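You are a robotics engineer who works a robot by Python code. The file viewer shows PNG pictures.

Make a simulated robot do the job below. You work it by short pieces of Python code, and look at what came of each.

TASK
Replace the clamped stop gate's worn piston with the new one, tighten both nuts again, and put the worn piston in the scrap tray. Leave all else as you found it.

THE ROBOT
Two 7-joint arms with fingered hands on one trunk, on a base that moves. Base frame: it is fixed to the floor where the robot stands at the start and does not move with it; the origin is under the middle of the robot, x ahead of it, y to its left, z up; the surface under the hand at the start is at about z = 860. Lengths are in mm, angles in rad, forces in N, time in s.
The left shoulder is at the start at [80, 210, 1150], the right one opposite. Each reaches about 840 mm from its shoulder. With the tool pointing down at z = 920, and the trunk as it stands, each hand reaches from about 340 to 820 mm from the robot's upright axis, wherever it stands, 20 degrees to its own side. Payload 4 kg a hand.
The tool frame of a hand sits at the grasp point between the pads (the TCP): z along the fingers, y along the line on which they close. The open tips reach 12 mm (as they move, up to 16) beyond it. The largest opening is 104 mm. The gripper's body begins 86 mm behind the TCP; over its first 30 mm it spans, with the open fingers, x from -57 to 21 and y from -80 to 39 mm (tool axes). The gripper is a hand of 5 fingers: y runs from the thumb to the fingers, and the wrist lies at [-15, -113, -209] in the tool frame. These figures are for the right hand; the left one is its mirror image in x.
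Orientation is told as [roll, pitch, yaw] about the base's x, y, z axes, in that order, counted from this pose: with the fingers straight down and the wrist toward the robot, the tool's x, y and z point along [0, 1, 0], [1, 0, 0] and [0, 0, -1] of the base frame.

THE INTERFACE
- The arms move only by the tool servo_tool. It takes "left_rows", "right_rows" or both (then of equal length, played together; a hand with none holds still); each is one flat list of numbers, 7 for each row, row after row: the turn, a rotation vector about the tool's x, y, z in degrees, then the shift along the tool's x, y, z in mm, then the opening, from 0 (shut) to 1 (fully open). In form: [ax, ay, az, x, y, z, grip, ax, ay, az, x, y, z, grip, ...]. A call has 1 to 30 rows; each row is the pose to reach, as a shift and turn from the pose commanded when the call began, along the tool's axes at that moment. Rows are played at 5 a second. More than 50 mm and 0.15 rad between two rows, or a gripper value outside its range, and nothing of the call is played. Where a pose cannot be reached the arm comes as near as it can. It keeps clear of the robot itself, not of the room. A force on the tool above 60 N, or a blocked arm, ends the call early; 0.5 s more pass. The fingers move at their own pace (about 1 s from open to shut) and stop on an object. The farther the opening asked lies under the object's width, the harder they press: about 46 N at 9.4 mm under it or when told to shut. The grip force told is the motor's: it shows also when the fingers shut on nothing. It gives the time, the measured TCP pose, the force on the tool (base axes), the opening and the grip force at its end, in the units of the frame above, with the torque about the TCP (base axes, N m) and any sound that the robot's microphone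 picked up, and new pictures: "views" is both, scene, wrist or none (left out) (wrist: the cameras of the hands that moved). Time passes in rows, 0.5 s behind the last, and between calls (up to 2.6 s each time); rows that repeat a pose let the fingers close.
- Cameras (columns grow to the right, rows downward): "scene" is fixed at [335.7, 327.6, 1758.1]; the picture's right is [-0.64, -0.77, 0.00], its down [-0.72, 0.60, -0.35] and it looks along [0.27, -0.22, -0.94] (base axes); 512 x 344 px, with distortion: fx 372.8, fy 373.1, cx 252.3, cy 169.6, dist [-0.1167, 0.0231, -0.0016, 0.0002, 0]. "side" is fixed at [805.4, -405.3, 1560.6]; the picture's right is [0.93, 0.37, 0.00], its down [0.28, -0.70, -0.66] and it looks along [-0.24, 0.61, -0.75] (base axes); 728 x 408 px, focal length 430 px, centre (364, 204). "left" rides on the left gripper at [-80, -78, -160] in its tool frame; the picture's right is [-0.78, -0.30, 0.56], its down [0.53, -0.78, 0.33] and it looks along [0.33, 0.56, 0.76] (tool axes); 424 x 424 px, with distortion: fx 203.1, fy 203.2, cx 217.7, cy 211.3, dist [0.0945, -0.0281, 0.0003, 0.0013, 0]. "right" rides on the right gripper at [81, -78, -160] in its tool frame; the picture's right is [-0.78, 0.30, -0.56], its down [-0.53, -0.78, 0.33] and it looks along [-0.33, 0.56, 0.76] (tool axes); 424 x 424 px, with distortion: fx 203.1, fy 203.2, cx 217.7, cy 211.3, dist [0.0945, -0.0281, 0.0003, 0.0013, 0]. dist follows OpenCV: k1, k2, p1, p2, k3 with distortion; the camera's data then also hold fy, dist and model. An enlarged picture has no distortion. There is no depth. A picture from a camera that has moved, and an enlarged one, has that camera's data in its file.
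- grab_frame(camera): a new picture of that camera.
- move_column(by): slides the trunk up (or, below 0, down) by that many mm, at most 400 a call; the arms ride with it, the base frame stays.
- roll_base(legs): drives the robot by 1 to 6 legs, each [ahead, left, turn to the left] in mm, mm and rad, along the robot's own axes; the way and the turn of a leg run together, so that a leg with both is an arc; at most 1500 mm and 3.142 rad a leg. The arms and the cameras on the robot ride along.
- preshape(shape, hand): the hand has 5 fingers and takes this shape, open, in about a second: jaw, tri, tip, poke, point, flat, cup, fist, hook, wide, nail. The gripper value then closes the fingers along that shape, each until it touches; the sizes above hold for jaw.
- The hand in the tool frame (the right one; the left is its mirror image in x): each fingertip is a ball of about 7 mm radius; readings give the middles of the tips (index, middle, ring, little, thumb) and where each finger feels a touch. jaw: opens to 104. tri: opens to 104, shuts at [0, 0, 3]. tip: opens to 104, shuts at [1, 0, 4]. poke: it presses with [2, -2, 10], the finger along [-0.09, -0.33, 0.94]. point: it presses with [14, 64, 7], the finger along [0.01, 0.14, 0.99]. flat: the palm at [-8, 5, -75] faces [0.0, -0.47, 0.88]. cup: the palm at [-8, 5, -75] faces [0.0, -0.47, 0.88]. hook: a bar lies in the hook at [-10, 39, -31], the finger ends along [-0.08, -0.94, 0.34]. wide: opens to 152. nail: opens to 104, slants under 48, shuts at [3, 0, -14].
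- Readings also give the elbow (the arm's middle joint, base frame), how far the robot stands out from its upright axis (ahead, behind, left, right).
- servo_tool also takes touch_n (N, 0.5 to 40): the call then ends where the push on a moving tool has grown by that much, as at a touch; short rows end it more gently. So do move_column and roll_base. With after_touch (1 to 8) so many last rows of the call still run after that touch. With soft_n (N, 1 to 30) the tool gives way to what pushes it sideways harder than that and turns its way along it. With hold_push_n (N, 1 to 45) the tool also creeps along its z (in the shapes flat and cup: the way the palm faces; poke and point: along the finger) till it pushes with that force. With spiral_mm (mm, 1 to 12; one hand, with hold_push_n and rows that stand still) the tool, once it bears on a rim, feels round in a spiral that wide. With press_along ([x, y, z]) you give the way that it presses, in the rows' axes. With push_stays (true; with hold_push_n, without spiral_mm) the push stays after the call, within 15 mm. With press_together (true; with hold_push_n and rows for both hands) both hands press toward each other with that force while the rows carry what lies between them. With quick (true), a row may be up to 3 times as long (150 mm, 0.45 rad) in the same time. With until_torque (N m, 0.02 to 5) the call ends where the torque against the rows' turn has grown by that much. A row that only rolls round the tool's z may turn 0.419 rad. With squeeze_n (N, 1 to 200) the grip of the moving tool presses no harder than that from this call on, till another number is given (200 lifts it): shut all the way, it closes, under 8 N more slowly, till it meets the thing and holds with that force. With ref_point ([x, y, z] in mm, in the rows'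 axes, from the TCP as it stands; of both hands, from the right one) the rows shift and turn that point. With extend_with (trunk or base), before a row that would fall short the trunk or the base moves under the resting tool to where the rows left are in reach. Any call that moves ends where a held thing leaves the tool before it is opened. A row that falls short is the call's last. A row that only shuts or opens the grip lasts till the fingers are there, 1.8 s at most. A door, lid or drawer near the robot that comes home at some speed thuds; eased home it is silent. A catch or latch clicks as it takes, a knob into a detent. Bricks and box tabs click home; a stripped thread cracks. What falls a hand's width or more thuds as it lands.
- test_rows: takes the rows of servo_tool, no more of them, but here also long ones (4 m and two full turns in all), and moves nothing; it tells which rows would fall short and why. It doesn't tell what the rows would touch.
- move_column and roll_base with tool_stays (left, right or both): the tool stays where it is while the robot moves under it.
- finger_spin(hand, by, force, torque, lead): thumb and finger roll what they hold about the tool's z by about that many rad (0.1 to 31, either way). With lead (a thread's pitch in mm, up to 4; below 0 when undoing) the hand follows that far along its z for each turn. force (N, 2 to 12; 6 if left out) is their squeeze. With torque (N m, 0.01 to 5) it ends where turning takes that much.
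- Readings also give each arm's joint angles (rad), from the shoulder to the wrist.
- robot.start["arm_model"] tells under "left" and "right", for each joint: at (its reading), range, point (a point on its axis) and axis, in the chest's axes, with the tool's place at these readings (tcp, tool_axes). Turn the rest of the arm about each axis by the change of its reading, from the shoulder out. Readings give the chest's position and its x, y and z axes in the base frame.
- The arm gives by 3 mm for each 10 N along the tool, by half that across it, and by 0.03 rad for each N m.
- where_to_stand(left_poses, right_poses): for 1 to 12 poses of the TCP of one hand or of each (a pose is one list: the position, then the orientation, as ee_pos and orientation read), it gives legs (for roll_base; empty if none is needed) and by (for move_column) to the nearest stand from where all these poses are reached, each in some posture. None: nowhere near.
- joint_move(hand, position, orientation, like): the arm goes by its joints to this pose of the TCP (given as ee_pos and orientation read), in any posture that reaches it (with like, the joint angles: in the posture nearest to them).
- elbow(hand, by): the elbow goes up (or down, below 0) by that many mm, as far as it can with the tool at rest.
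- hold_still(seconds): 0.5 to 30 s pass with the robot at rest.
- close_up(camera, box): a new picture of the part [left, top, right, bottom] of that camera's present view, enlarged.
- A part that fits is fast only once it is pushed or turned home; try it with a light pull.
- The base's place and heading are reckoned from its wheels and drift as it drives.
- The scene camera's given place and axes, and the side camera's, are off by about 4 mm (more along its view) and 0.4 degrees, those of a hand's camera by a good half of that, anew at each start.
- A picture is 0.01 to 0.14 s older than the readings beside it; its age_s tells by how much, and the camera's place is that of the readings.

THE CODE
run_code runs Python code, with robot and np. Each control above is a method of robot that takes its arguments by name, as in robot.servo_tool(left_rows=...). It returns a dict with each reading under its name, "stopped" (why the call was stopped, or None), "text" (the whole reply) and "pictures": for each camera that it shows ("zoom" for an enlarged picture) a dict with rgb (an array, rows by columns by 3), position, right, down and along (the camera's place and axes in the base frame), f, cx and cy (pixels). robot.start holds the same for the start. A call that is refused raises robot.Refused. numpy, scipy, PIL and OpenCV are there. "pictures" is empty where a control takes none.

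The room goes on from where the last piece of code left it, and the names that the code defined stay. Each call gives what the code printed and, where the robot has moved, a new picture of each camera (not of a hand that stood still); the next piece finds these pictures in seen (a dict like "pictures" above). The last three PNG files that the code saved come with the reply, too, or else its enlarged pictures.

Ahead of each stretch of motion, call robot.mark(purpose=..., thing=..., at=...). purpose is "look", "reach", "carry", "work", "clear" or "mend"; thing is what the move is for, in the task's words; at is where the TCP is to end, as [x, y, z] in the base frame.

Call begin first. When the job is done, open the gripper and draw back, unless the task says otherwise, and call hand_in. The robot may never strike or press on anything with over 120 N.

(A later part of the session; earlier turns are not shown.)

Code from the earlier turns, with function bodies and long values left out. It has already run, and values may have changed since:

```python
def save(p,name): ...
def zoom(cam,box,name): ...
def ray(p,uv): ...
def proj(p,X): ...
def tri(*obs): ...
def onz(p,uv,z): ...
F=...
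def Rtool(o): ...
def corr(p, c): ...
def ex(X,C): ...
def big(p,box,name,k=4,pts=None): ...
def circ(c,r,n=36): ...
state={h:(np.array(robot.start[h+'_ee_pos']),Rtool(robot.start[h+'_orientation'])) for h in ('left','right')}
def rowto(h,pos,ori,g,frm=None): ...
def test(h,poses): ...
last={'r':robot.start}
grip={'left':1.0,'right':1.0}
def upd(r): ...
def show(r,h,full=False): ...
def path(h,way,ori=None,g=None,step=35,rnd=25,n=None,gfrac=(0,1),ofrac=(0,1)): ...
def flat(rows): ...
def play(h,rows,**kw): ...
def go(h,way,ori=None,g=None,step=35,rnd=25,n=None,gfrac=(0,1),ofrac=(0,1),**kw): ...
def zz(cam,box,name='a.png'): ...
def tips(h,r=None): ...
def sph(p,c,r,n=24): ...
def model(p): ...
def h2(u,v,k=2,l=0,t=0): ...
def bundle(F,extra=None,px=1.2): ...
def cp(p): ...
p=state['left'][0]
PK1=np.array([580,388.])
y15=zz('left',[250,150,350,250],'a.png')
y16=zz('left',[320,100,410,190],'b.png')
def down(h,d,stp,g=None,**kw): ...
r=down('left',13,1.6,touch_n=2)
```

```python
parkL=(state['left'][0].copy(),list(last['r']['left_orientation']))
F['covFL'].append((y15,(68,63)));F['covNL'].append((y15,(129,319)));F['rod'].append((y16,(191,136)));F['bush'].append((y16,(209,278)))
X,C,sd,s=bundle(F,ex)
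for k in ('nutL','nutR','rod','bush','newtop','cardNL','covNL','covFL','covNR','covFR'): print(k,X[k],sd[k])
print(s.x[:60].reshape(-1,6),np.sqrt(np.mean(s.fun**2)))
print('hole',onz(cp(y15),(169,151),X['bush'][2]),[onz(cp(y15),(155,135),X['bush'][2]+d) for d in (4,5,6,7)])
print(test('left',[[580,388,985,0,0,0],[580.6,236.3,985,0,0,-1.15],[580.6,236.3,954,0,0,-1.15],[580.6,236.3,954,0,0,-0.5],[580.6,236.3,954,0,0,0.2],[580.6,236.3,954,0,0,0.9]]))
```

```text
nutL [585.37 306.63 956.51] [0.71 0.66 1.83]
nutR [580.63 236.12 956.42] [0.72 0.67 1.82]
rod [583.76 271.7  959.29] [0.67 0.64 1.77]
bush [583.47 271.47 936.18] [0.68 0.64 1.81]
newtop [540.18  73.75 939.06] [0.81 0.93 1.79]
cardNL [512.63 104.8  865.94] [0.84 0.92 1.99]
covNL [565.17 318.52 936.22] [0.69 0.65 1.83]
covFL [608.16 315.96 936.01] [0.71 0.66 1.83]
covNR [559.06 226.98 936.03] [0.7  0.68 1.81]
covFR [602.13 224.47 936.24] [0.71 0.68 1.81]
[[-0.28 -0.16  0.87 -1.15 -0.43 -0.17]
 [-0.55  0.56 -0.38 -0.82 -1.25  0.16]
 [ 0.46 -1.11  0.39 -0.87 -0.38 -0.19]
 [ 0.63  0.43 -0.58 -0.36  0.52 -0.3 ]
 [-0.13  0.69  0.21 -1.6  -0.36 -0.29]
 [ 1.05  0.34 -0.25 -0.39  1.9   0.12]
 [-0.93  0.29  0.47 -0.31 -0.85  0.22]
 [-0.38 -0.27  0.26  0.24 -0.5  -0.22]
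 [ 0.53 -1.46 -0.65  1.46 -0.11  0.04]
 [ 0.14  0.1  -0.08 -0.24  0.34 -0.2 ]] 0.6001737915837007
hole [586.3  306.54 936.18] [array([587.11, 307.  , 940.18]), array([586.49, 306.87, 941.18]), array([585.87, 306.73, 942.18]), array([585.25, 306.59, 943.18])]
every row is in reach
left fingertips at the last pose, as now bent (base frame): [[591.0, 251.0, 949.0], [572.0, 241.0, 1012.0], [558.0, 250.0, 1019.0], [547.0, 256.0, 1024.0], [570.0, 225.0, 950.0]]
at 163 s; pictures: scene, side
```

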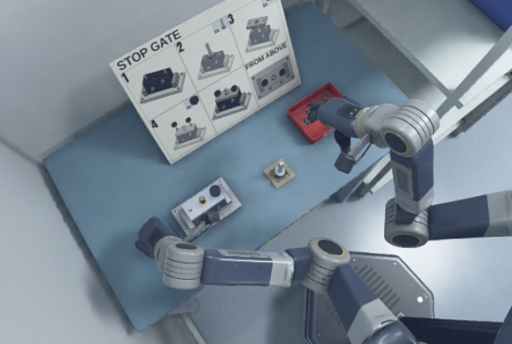

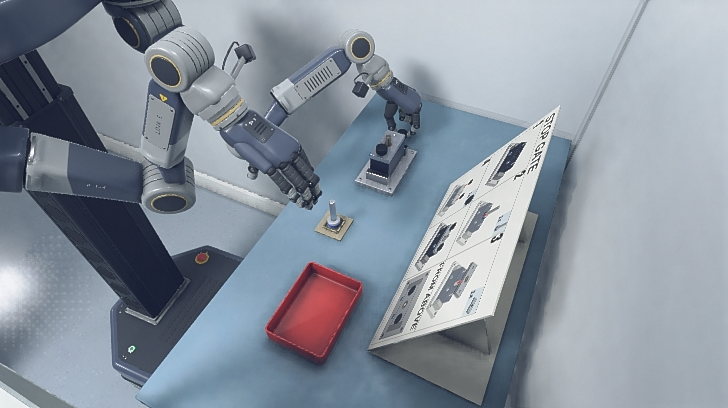

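```python
robot.mark(purpose='clear',thing='left nut',at=[580,386,900])
r=play('left',[[0,0,0,0,0,0,0.27],[0,0,0,0,0,0,0.36]]);show(r,'left')
p=state['left'][0]
NR=np.array([580.8,236.3])
robot.mark(purpose='reach',thing='right nut',at=[*NR,953.5])
r=go('left',[[p[0],p[1],995],[*NR,995],[*NR,953.5]],ori=[0,0,-1.1],g=0.36,rnd=30,ofrac=(0.15,0.85),step=30);show(r,'left')
y17=zz('left',[190,190,300,300]);y18=zz('side',[345,120,415,180]);y17['pose']='L5'
T=tips('left');print(T)
for p,nm in ((y17,'a.png'),(y18,'b.png')):
    q=corr(p,C[p['cam']]);P=np.vstack([model(q),sph(q,T[0],7),sph(q,T[4],7)])
    big(p,(0,0,424,424) if nm=='a.png' else (150,0,600,408),nm,2,proj(q,P))
```

```text
t 165.1 stopped: None
   ee_pos [579.9, 386.0, 877.2];   orientation [0.005, 0.001, 0.204];   wrist_force [0.3, 0.2, -0.4];   torque [-0.04, 0.0, 0.03];   finger_gap 37.3;   grip_force 0.1;
   | left_mean force: [-0.21, 0.04, 0.34]
   | left_fingertips: [[0.0, 25.5, 3.4], [8.1, -2.9, -47.0], [25.2, -8.1, -55.7], [35.9, -8.1, -62.2], [0.4, -27.0, 2.6]]
   | right_mean force: [0.2, 0.06, 0.01]
   | left joints allow a turn about the tool's z of: [1.745, -2.269]
t 169.7 stopped: None
   ee_pos [580.1, 236.9, 952.4];   orientation [-0.003, -0.003, -1.099];   wrist_force [-0.3, 0.2, 0.3];   torque [0.0, 0.01, 0.01];   finger_gap 37.3;   grip_force 0.0;
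   | left_fingertips: [[0.0, 25.5, 3.4], [8.1, -2.9, -47.0], [24.6, -7.1, -55.3], [35.9, -8.1, -62.2], [0.4, -27.0, 2.6]]
   | left joints allow a turn about the tool's z of: [1.047, -0.524]
[[ 591.68  214.17  949.08]
 [ 586.06  243.35  999.37]
 [ 598.86  254.63 1007.6 ]
 [ 608.48  260.68 1014.47]
 [ 568.18  261.12  949.72]]
at 170 s; pictures: scene, left, side, a.png, b.png
```

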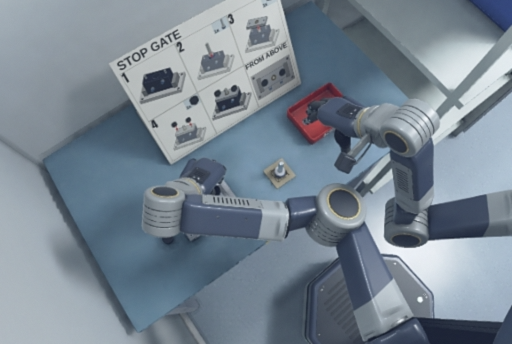

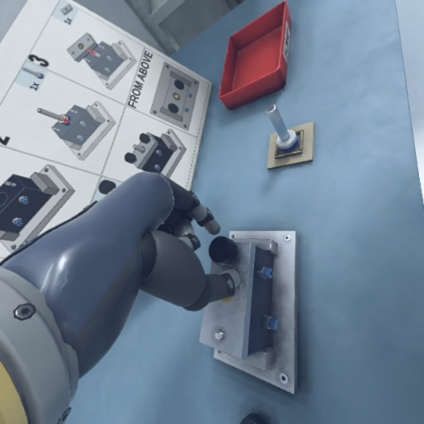

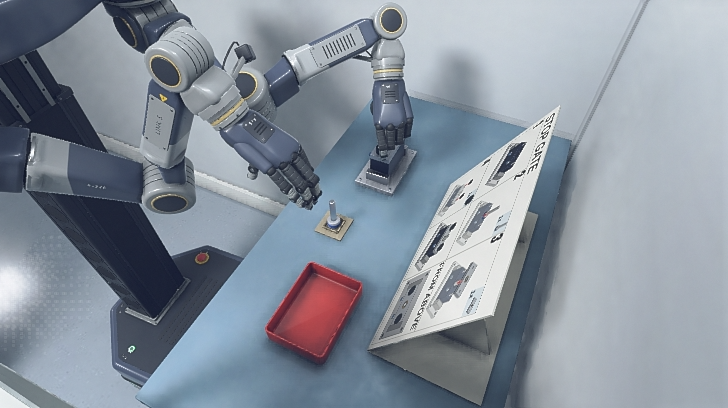

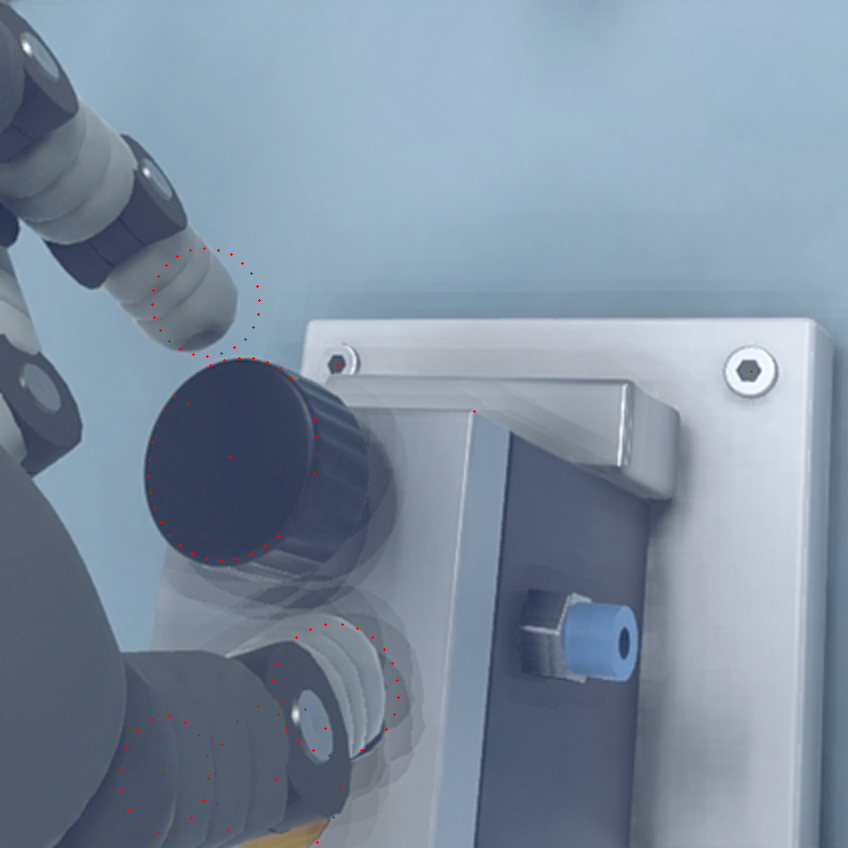

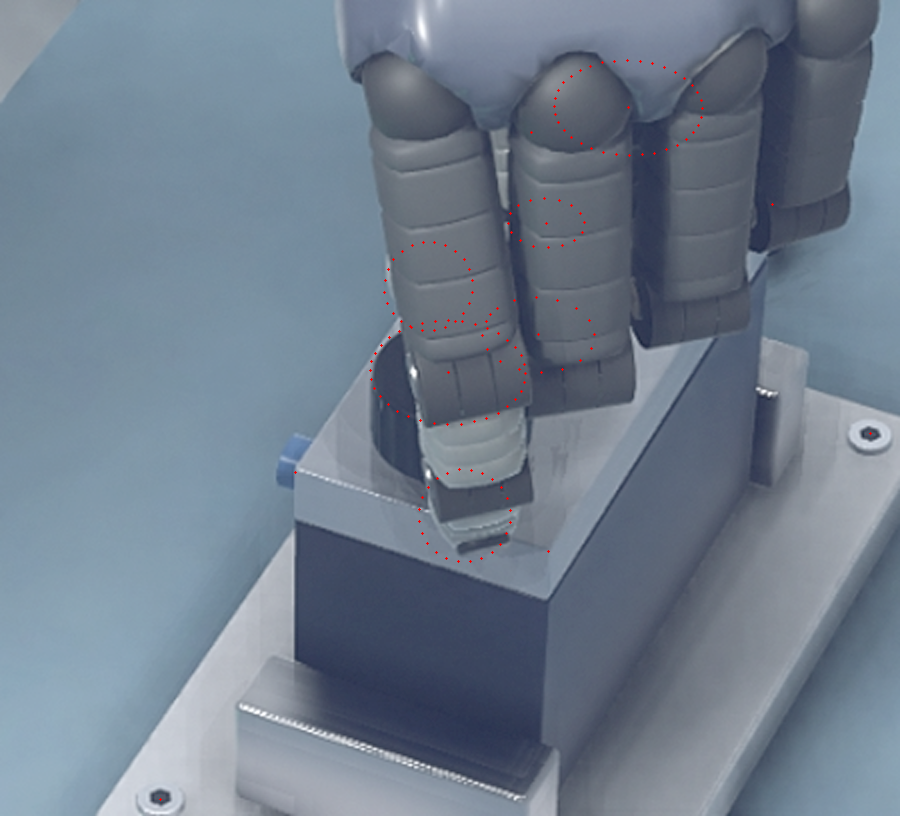

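```python
print(last['r']['left_joint angles'],last['r']['left_elbow'])
for tot in (0.6,1.0,1.5,1.95):
    n=8;rows=[[0,0,-np.degrees(tot)*(i+1)/n,0,0,0,0.36] for i in range(n)]
    print(tot,robot.test_rows(left_rows=flat(rows))['text'].split('\n')[0])
y19=zz('left',[245,95,325,175],'a.png');y19['pose']='L5'
y20=zz('scene',[120,200,200,270],'b.png')
y21=zz('left',[200,0,310,115],'c.png');y21['pose']='L5'
```

```text
[-0.267, 1.408, 1.262, 1.168, -0.639, -1.967, -1.74] [359.3, 115.0, 1093.7]
0.6 every row is in reach
1.0 left hand would fall short: row 8 (row 8: the arm would meet the other arm; short by 0.0 mm and 0.122 rad; another posture of the arm reaches the last pose; with extend_with the robot looks for a place from which the rows are in reach)
1.5 every row is in reach
1.95 left hand would fall short: row 4 (row 4: the arm would meet the other arm; short by 0.0 mm and 0.175 rad; another posture of the arm reaches the last pose; with extend_with the robot looks for a place from which the rows are in reach)
at 170 s; pictures: scene, side, a.png, b.png, c.png
```

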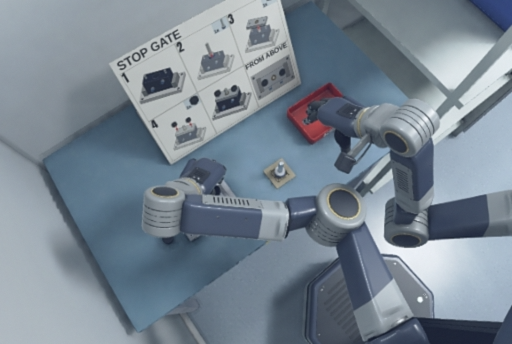

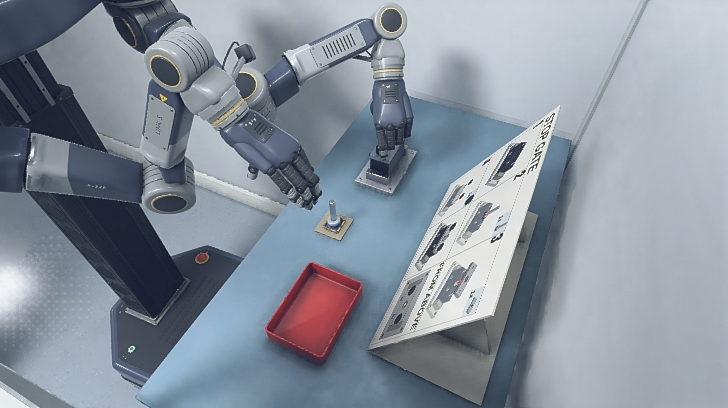

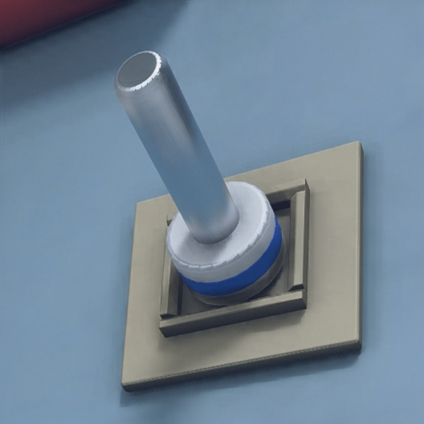

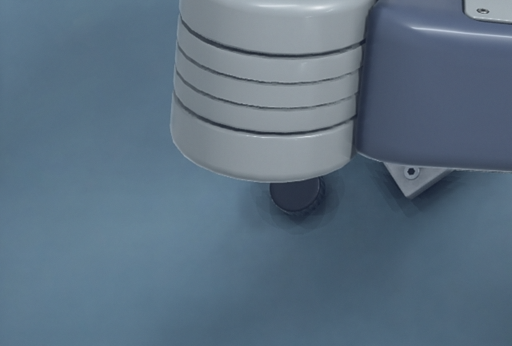

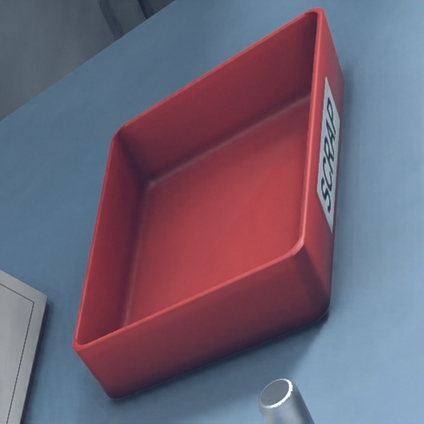

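```python
def stroke_rows(tot,n,g,dz=0.0):
    return [[0,0,np.degrees(tot)*u,0,0,dz*u,g] for u in [(0.6*t+0.4*(3*t*t-2*t**3)) for t in np.arange(1,n+1)/n]]
for tgt,yw in (([494,-4,1041],0.0),([494,-4,1041],0.6),([500,-60,1030],0.5),([510,-100,1020],0.5),([520,-140,1020],0.5)):
    rr=path('right',[tgt],ori=[0,0,yw],n=8)
    L=[[0,0,0,0,0,0,.36]]*8+stroke_rows(-1.95,10,.36)
    L=L+[[0,0,-np.degrees(1.95)-q[2],0,0,0,.36] for q in stroke_rows(-1.95,10,.36)]
    Rr=rr+[rr[-1]]*20
    print(tgt,yw,robot.test_rows(left_rows=flat(L),right_rows=flat(Rr))['text'].split('\n')[0])
```

```text
[494, -4, 1041] 0.0 left hand would fall short: row 13 (row 13: the arm would meet the other arm; short by 0.0 mm and 0.227 rad; another posture of the arm reaches the last pose; with extend_with the robot looks for a place from which the rows are in reach)
[494, -4, 1041] 0.6 left hand would fall short: row 15, 16, 17, 18, 19, 20, 21, 22 (row 15: the arm would meet the robot's body; short by 0.0 mm and 0.244 rad; another posture of the arm reaches the last pose; with extend_with the robot looks for a place from which the rows are in reach)
[500, -60, 1030] 0.5 every row is in reach
[510, -100, 1020] 0.5 every row is in reach
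[520, -140, 1020] 0.5 every row is in reach
at 170 s; pictures: scene, side
```

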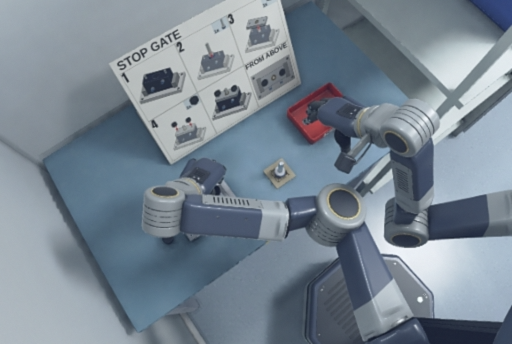

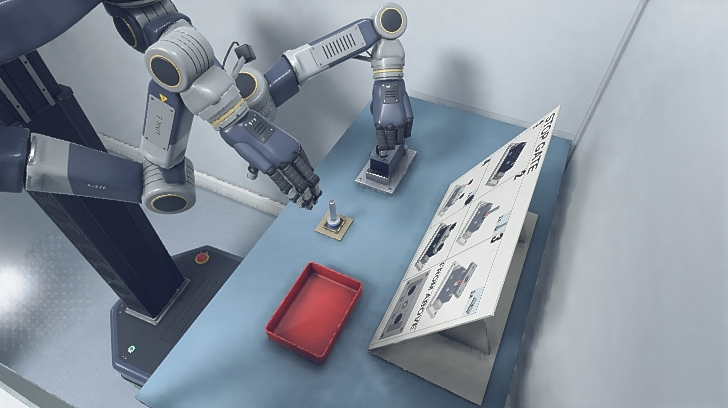

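```python
robot.mark(purpose='clear',thing='right nut',at=[510,-100,1020])
r=go('right',[[510,-100,1020]],ori=[0,0,0.5],n=7);show(r,'right');print(r['right_elbow'],r['right_joint angles'])
print(robot.test_rows(left_rows=flat(stroke_rows(-1.95,10,.36)))['text'].split('\n')[0])
robot.mark(purpose='work',thing='right nut',at=[580.6,236.3,953])
r=play('left',[[0,0,0,0,0,-0.5,0.0]],squeeze_n=30);show(r,'left')
r=play('left',[[0,0,-2.0*(i+1),0,0,0,0] for i in range(8)],until_torque=0.25);show(r,'left')
```

```text
t 172.2 stopped: None
   ee_pos [508.3, -98.6, 1021.8];   orientation [0.002, 0.001, 0.494];   wrist_force [-0.2, 0.0, 0.3];   torque [0.01, 0.01, -0.02];   finger_gap 103.6;   grip_force 0.1;
   | right_fingertips: [[5.8, 58.2, 3.2], [-10.8, 58.2, 4.4], [-28.3, 59.4, -0.1], [-42.5, 57.5, -19.6], [0.6, -59.2, 0.8]]
   | right joints allow a turn about the tool's z of: [2.618, -1.047]
[272.1, -28.2, 1005.4] [-0.71, 1.124, 0.759, 1.785, -0.475, -2.014, -0.773]
every row is in reach
t 173.8 stopped: None
   ee_pos [581.6, 235.9, 951.9];   orientation [-0.003, -0.005, -1.099];   wrist_force [-0.9, -1.7, 0.7];   torque [-0.08, 0.0, -0.03];   finger_gap 15.6;   grip_force 30.2;
   | left_fingertips: [[0.3, 15.2, 4.1], [8.4, -3.3, -53.4], [24.9, -7.1, -61.5], [35.9, -8.3, -65.9], [-0.1, -16.0, 2.7]]
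   | left_touch: [[0.2, 12.6, 3.3], -, -, -, [-0.6, -11.9, 0.8]]
   | left joints allow a turn about the tool's z of: [1.047, -0.524]
t 176.0 stopped: None
   ee_pos [581.7, 236.0, 951.9];   orientation [-0.004, -0.003, -0.819];   wrist_force [-0.7, -1.8, -0.9];   torque [-0.05, -0.03, 0.0];   finger_gap 15.5;   grip_force 29.9;
   | left_fingertips: [[0.3, 15.2, 4.1], [7.8, -1.9, -58.7], [24.5, -3.8, -66.0], [37.2, -4.0, -69.1], [-0.1, -16.0, 2.7]]
   | left_touch: [[0.2, 11.7, 3.5], -, -, -, [-0.1, -11.5, 1.2]]
   | left joints allow a turn about the tool's z of: [1.222, -0.349]
at 176 s; pictures: scene, right, left, side
```

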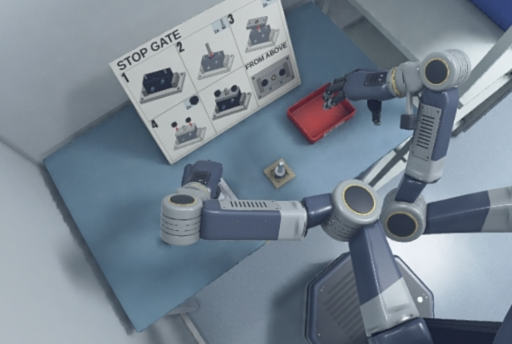

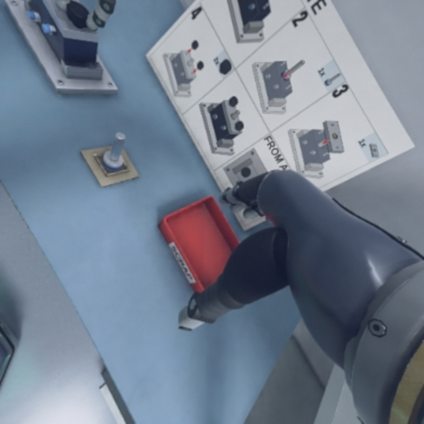

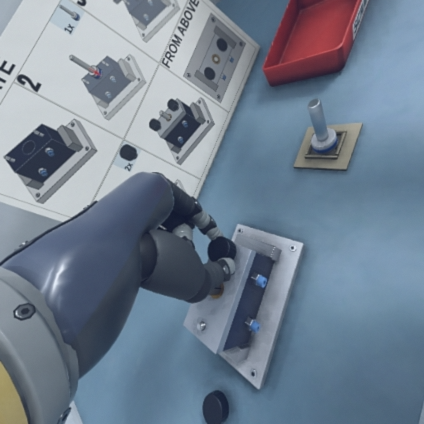

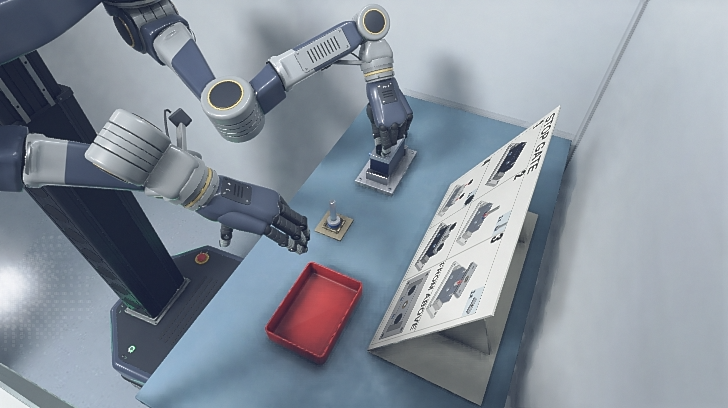

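```python
print(last['r']['left_joint angles'],last['r']['left_elbow'],last['r']['right_elbow'])
for n in (6,7,8,10,12,16):
    a=stroke_rows(-1.67,n,0)
    b=[[0,0,a[-1][2]+q[2],0,0,0,0.3] for q in stroke_rows(1.95,min(n+1,13),0.3)]
    print(n,robot.test_rows(left_rows=flat(a+b))['text'].split('\n')[0])
```

```text
[-0.365, 1.398, 1.293, 1.337, -0.661, -1.852, -1.567] [346.2, 87.1, 1093.5] [272.0, -28.0, 1006.0]
6 every row is in reach
7 every row is in reach
8 every row is in reach
10 every row is in reach
12 every row is in reach
16 every row is in reach
at 176 s; pictures: scene, side
```

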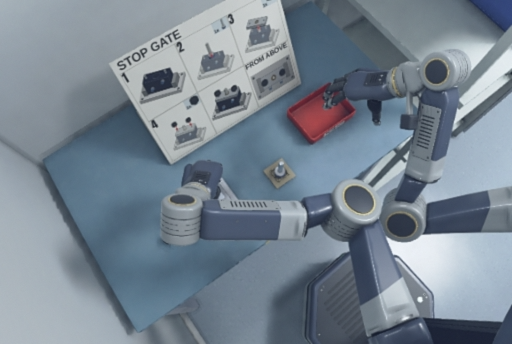

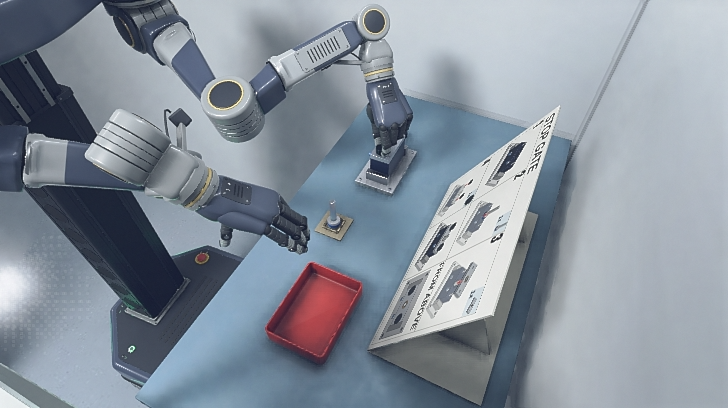

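```python
r=play('left',stroke_rows(-1.67,9,0,dz=-0.3),squeeze_n=8);show(r,'left')
print(r['left_joint angles'],r['left_elbow'])
turned=1.95
y22=zz('side',[345,120,415,180],'a.png');y23=zz('left',[190,190,300,300],'b.png')
```

```text
t 179.2 stopped: None
   ee_pos [580.9, 236.7, 953.5];   orientation [0.0, 0.001, 0.849];   wrist_force [0.4, -1.1, -0.6];   torque [0.03, -0.02, -0.04];   finger_gap 19.3;   grip_force 8.4;
   | left_fingertips: [[-1.0, 16.0, 3.6], [7.8, -1.9, -58.7], [24.5, -3.8, -66.0], [37.2, -4.0, -69.1], [-1.4, -16.9, 3.3]]
   | left_touch: [[-0.8, 11.6, 2.5], -, -, -, [-0.2, -11.5, 1.8]]
   | left joints allow a turn about the tool's z of: [1.745, 0.0]
[-0.555, 0.986, 0.674, 1.494, -1.007, -1.635, 0.396] [281.3, 71.3, 971.1]
at 179 s; pictures: scene, left, side, a.png, b.png
```

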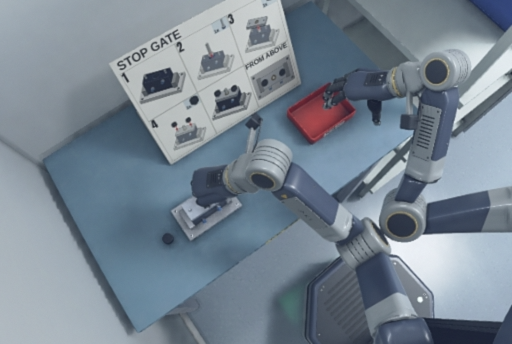

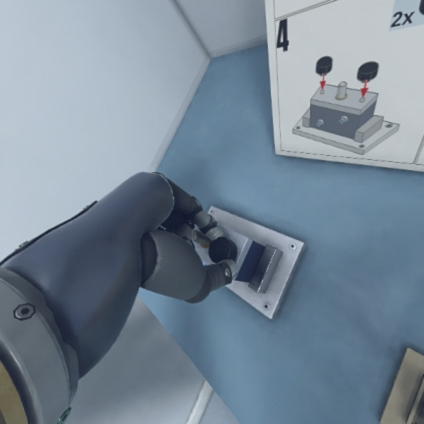

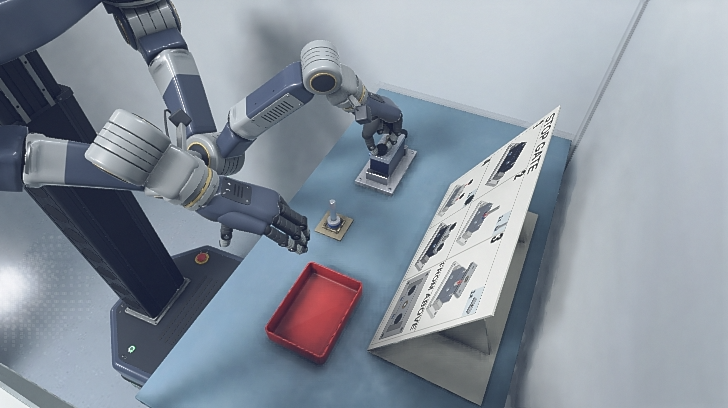

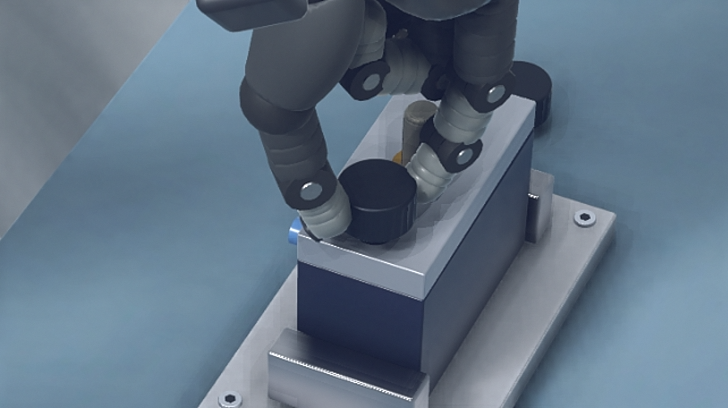

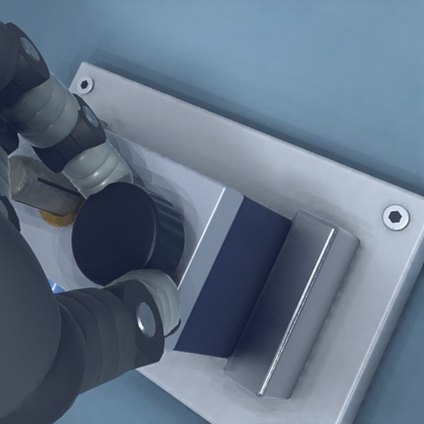

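```python
def cycle(h,tot,n=8,go_=0.31,dz=0.0,z0=0.0,pull=0.0,**kw):
    """open, swing back, shut, turn by tot about the tool's z"""
    rows=[[0,0,0,0,0,0,go_]]
    rows+=stroke_rows(-tot,n-1,go_,dz=z0)
    a=rows[-1][2]
    rows+=[[0,0,a,0,0,z0,0.0]]
    rows+=[[0,0,a+q[2],0,0,z0+q[5],0.0] for q in stroke_rows(tot,n,0,dz=dz)]
    if pull: rows+=[[0,0,0,0,0,z0+dz-pull,0.0]]
    t=robot.test_rows(**{h+'_rows':flat(rows)})['text'].split('\n')[0]
    if 'every row' not in t: raise RuntimeError(t)
    return play(h,rows,**kw)
def brief(r,h): print(r['clock'],r['stopped'],r[h+'_ee_pos'],r[h+'_orientation'],'F',r[h+'_wrist_force'],'T',r[h+'_torque'],r[h+'_finger_gap'],r[h+'_grip_force'],r.get(h+'_touch'),r[h+'_elbow'],r.get('sound',''),r.get('heard',''))
robot.mark(purpose='work',thing='right nut',at=[580.6,236.3,957])
for i in range(10):
    r=cycle('left',-1.95,dz=-0.31,squeeze_n=8);turned+=1.95;brief(r,'left')
    if r['stopped'] or np.linalg.norm(r['left_wrist_force'])>8 or not 16<r['left_finger_gap']<24 or abs(r['left_orientation'][2]-0.85)>0.05: break
print(turned)
y24=zz('side',[345,120,415,180],'a.png');y25=zz('left',[190,190,300,300],'b.png')
```

```text
185.8 None [578.0, 236.9, 953.8] [0.0, -0.001, 0.846] F [-1.3, -1.1, -0.4] T [0.0, 0.0, -0.02] 18.2 8.0 [[-1.1, 12.2, 2.8], None, None, None, [0.1, -12.4, 2.2]] [259.7, -28.6, 1164.0]  
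191.4 None [578.0, 238.3, 955.0] [-0.004, -0.002, 0.852] F [-3.0, -1.5, 0.7] T [0.04, 0.03, -0.05] 19.4 7.6 [[-0.6, 11.7, 3.5], None, None, None, [0.9, -13.2, 3.0]] [259.7, -28.6, 1164.0]  
197.3 None [579.2, 236.5, 956.8] [-0.001, -0.002, 0.847] F [1.1, -2.1, -0.6] T [0.01, -0.04, -0.06] 17.7 7.6 [[1.2, 12.5, 4.3], None, None, None, [-1.8, -11.7, 2.3]] [259.7, -28.6, 1164.0]  
203.0 None [579.0, 236.4, 956.5] [0.003, 0.003, 0.85] F [-0.1, -2.4, 0.1] T [0.02, -0.02, -0.04] 21.0 8.2 [[-0.9, 11.9, 1.3], None, None, None, [0.2, -11.8, 2.3]] [258.8, -31.6, 1165.8]  
208.9 None [578.8, 236.2, 957.3] [0.005, -0.005, 0.852] F [0.0, -1.6, -0.5] T [-0.01, -0.03, -0.04] 18.0 8.0 [[0.8, 11.8, 4.2], None, None, None, [-1.5, -13.4, 2.3]] [260.3, -31.5, 1159.3]  
214.6 None [578.7, 236.2, 956.8] [0.003, -0.001, 0.846] F [-1.8, -2.4, -0.4] T [-0.01, 0.01, -0.02] 18.8 8.0 [[-0.6, 11.7, 1.3], None, None, None, [-1.2, -11.6, 2.6]] [256.0, -29.7, 1168.6]  
220.3 None [578.3, 237.2, 956.5] [-0.001, 0.0, 0.851] F [-3.3, -1.2, 0.1] T [-0.02, 0.07, -0.03] 18.9 7.6 [[-1.8, 11.9, 2.1], None, None, None, [2.5, -11.6, 3.6]] [260.3, -30.0, 1169.1]  
226.1 None [579.1, 235.7, 956.6] [0.0, -0.002, 0.854] F [-1.5, -2.2, 0.0] T [-0.04, 0.0, -0.01] 18.8 7.7 [[0.9, 12.4, 3.0], None, None, None, [-0.3, -11.9, 3.2]] [258.6, -27.3, 1164.7]  
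231.8 None [579.9, 237.4, 955.6] [0.001, -0.005, 0.849] F [-2.1, -1.4, 0.5] T [0.03, -0.02, -0.02] 21.8 8.1 [[-0.4, 11.9, 2.6], None, None, None, [-0.8, -13.5, 1.0]] [257.9, -29.1, 1166.9]  
237.5 None [578.0, 236.7, 957.4] [0.003, 0.002, 0.854] F [-2.0, -3.2, -0.6] T [-0.04, 0.01, -0.02] 23.0 8.7 [[0.0, 11.9, 2.2], None, None, None, [0.0, -11.4, 2.6]] [257.8, -30.1, 1162.6]  
21.449999999999996
at 237 s; pictures: scene, left, side, a.png, b.png
```

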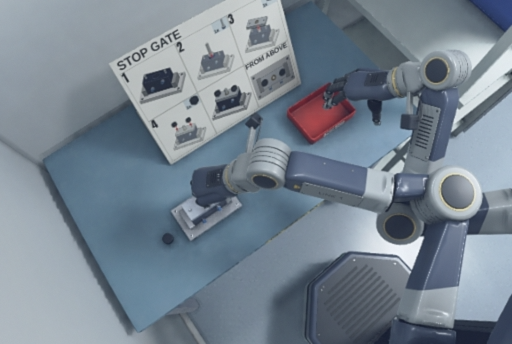

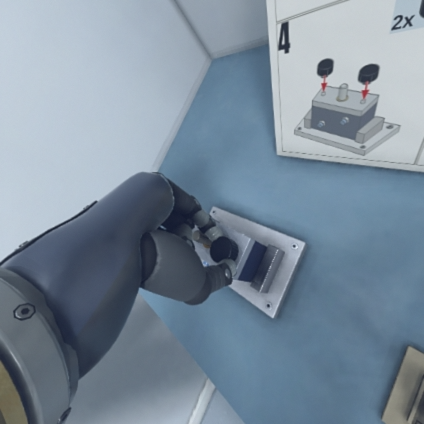

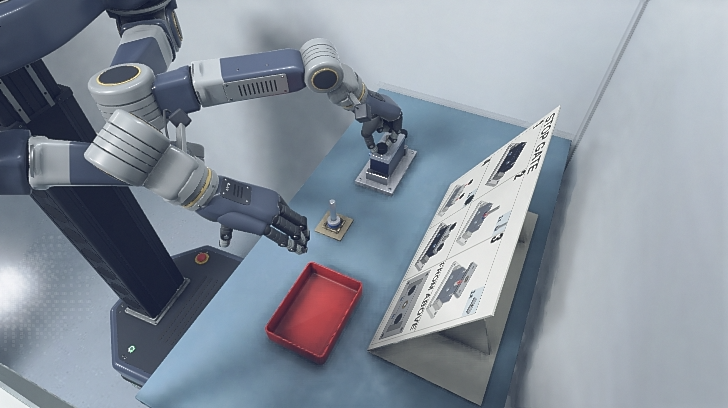

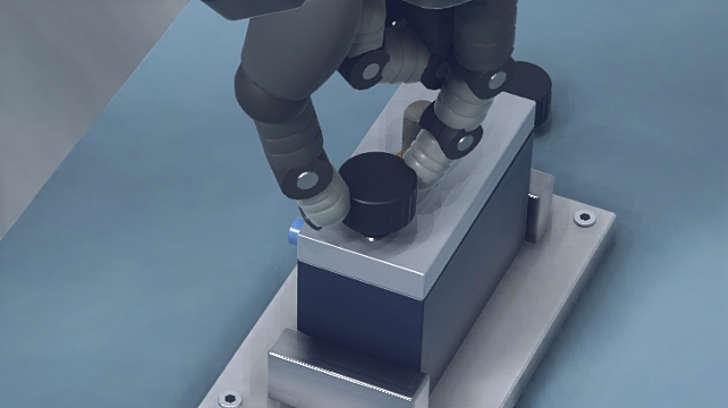

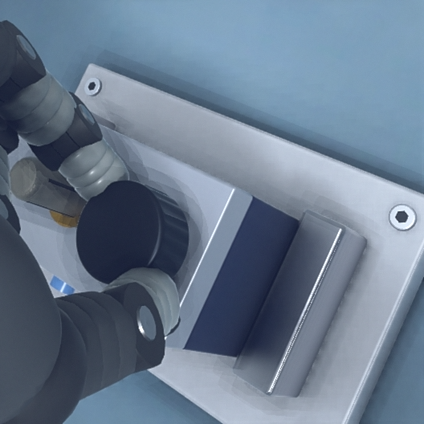

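```python
robot.mark(purpose='work',thing='right nut',at=[580.6,236.3,960])
r=cycle('left',-1.95,dz=-0.31,z0=0.0,pull=2.2,squeeze_n=8);turned+=1.95;brief(r,'left')
y26=zz('side',[345,120,415,180],'a.png')
```

```text
243.2 None [579.6, 237.4, 957.9] [0.002, 0.001, 0.848] F [0.5, -1.2, -0.6] T [-0.01, 0.0, -0.05] 18.7 7.7 [[-0.4, 12.0, 2.2], None, None, None, [-0.2, -12.4, 1.7]] [257.8, -30.1, 1162.6]
at 243 s; pictures: scene, left, side, a.png
```

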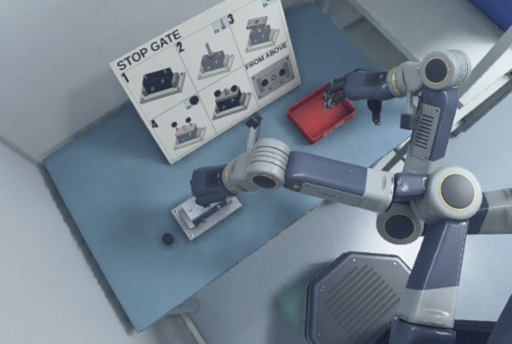

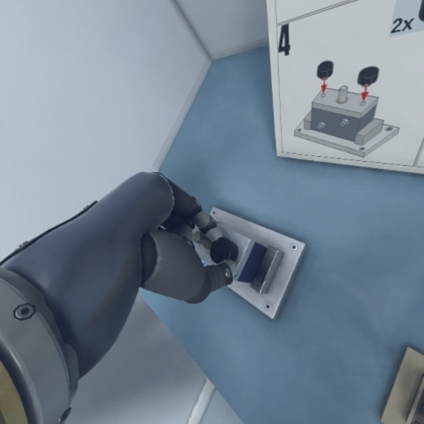

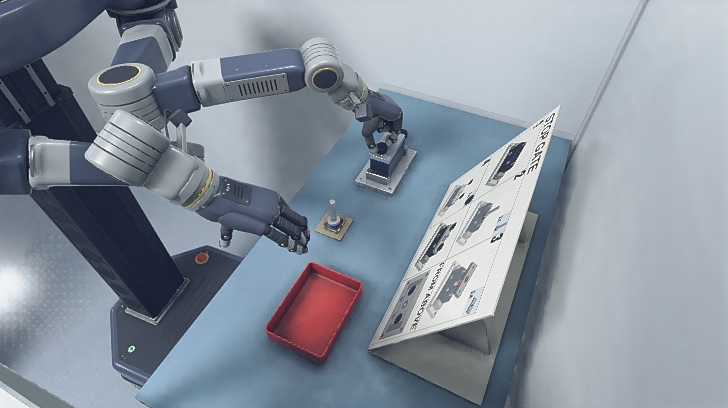

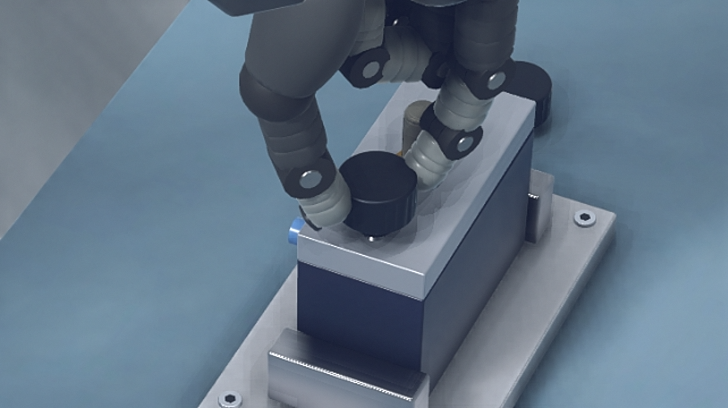

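```python
r=play('left',[[0,0,0,0,0,-1.0*(i+1),0] for i in range(5)],touch_n=2.5);brief(r,'left')
y27=zz('side',[345,120,415,180],'a.png')
```

```text
244.5 stopped in row 4 (left hand): the force on the tool changed by as much as was asked; the commanded pose now lies on the row's line, as far along as the tool got [580.3, 236.7, 960.9] [0.0, 0.001, 0.848] F [0.6, 0.3, -0.6] T [-0.01, 0.01, 0.0] 18.6 8.2 [[-0.8, 12.3, 4.2], None, None, None, [-1.2, -12.7, 3.9]] [258.2, -30.5, 1165.7]
at 245 s; pictures: scene, side, a.png
```

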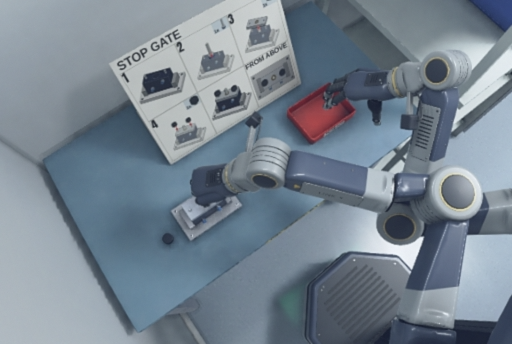

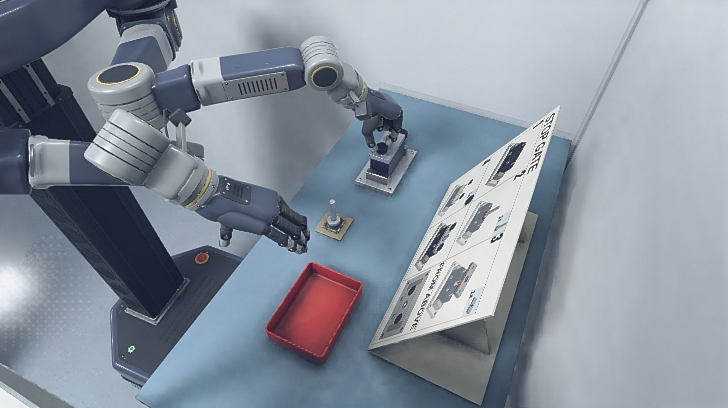

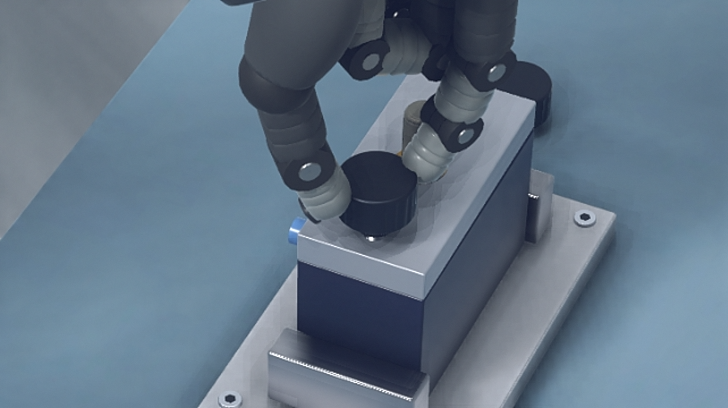

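```python
r=cycle('left',-1.95,dz=-0.31,z0=3.8,squeeze_n=8);turned+=1.95;brief(r,'left')
r=play('left',[[0,0,0,0,0,-1.25*(i+1),0] for i in range(4)],touch_n=2.5);brief(r,'left');print(turned)
y28=zz('side',[345,120,415,180],'a.png')
```

```text
250.0 None [579.4, 238.2, 956.2] [0.001, -0.002, 0.852] F [0.1, -2.1, -0.8] T [0.03, -0.05, -0.01] 14.5 8.0 [[-0.4, 11.0, 4.3], None, None, None, [0.6, -13.5, 1.6]] [257.7, -31.9, 1167.8]  
251.2 stopped in row 3 (left hand): the force on the tool changed by as much as was asked; the commanded pose now lies on the row's line, as far along as the tool got [579.3, 238.0, 956.4] [0.001, -0.002, 0.85] F [0.6, -0.5, -0.2] T [0.03, 0.0, 0.0] 14.3 7.9 [[-0.1, 11.3, 3.7], None, None, None, [-0.7, -12.0, 2.0]] [257.7, -31.9, 1167.8]  
25.349999999999994
at 251 s; pictures: scene, left, side, a.png
```

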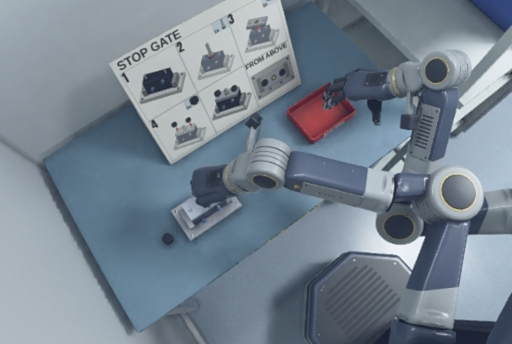

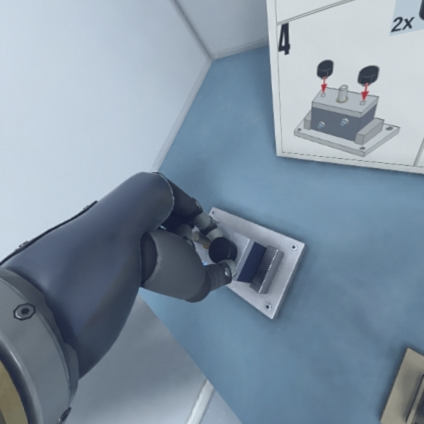

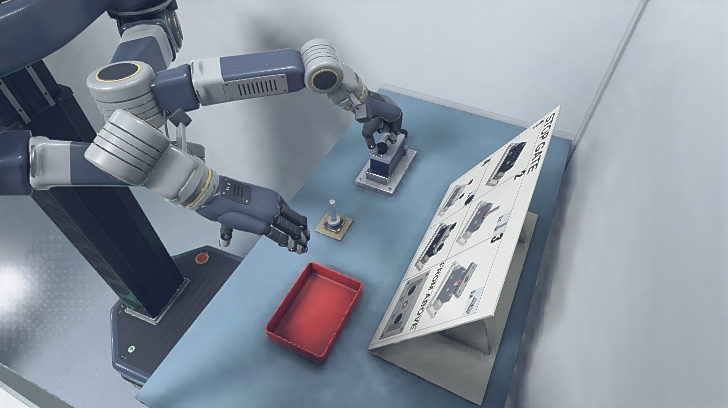

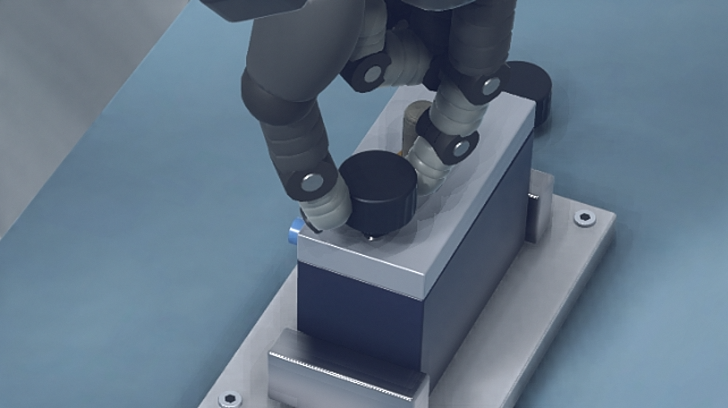

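```python
r=cycle('left',-1.95,dz=-0.31,z0=-0.5,squeeze_n=8);turned+=1.95;brief(r,'left')
r=play('left',[[0,0,0,0,0,-1.25*(i+1),0] for i in range(4)],touch_n=2.5);brief(r,'left');print(turned,r['left_fingertips'])
y29=zz('side',[345,120,415,180],'a.png');y30=zz('left',[190,190,300,300],'b.png')
```

```text
257.6 None [580.1, 236.7, 958.9] [0.001, 0.0, 0.849] F [-0.2, 0.5, 1.0] T [0.05, -0.03, 0.01] 21.0 8.4 [[1.0, 12.9, 3.9], None, None, None, [-2.5, -12.0, 2.0]] [256.4, -28.8, 1164.7]  
258.9 None [580.3, 237.6, 962.5] [0.001, 0.002, 0.849] F [-0.9, 0.1, -0.7] T [-0.01, -0.03, 0.02] 21.1 7.7 [[1.0, 12.0, 3.9], None, None, None, [-2.4, -12.5, 1.9]] [259.4, -29.6, 1166.3]  
27.299999999999994 [[1.0, 16.8, 5.0], [9.2, -3.1, -59.3], [25.0, -4.1, -65.3], [36.6, -5.8, -70.6], [-0.9, -17.9, 2.3]]
at 259 s; pictures: scene, left, side, a.png, b.png
```

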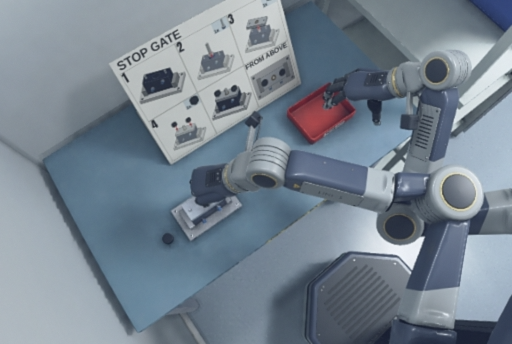

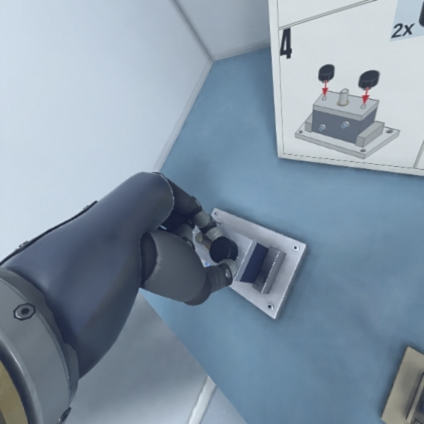

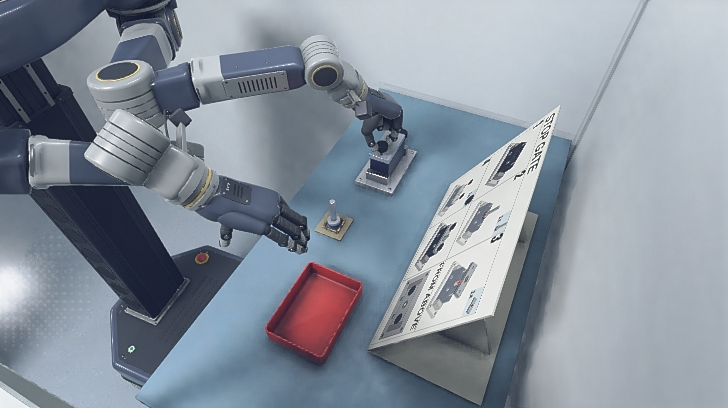

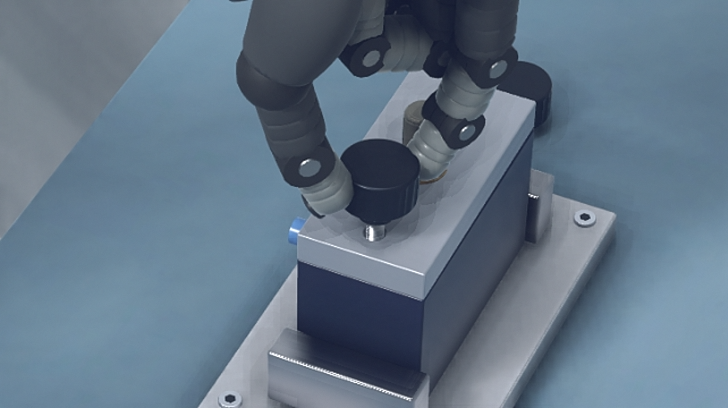

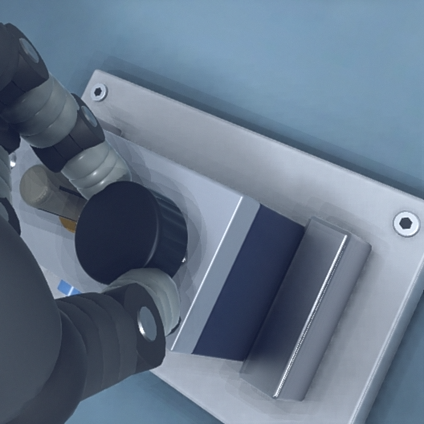

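```python
p=state['left'][0];PK2=np.array([578,428.])
robot.mark(purpose='carry',thing='right nut',at=[578,428,878])
rows=path('left',[p+[0,0,38],[*PK2,p[2]+38],[*PK2,888]],ori=[0.001,0.002,0.2],g=0,rnd=32,ofrac=(0.1,0.9),step=30)
print(robot.test_rows(left_rows=flat(rows))['text'].split('\n')[0])
r=play('left',rows,squeeze_n=8);brief(r,'left')
if not r['stopped'] and r['left_finger_gap']>15:
    r=down('left',14,1.6,touch_n=2);brief(r,'left')
y31=zz('left',[170,190,300,320],'a.png');y32=zz('side',[370,100,450,170],'b.png')
```

```text
every row is in reach
262.6 None [578.4, 427.8, 888.1] [0.001, 0.003, 0.204] F [-0.1, -0.3, -0.5] T [0.0, -0.01, 0.01] 19.6 7.9 [[0.8, 12.6, 4.4], None, None, None, [-0.4, -12.5, 2.0]] [372.0, 143.6, 1182.1]  
264.8 stopped in row 9 (left hand): the force on the tool changed by as much as was asked; the commanded pose now lies on the row's line, as far along as the tool got [578.2, 427.2, 877.6] [0.001, 0.003, 0.205] F [-0.4, -0.6, 1.9] T [0.01, -0.01, 0.01] 19.4 8.0 [[1.0, 12.1, 5.1], None, None, None, [-0.9, -12.3, 1.8]] [369.4, 143.9, 1174.9]
at 265 s; pictures: scene, left, side, a.png, b.png
```

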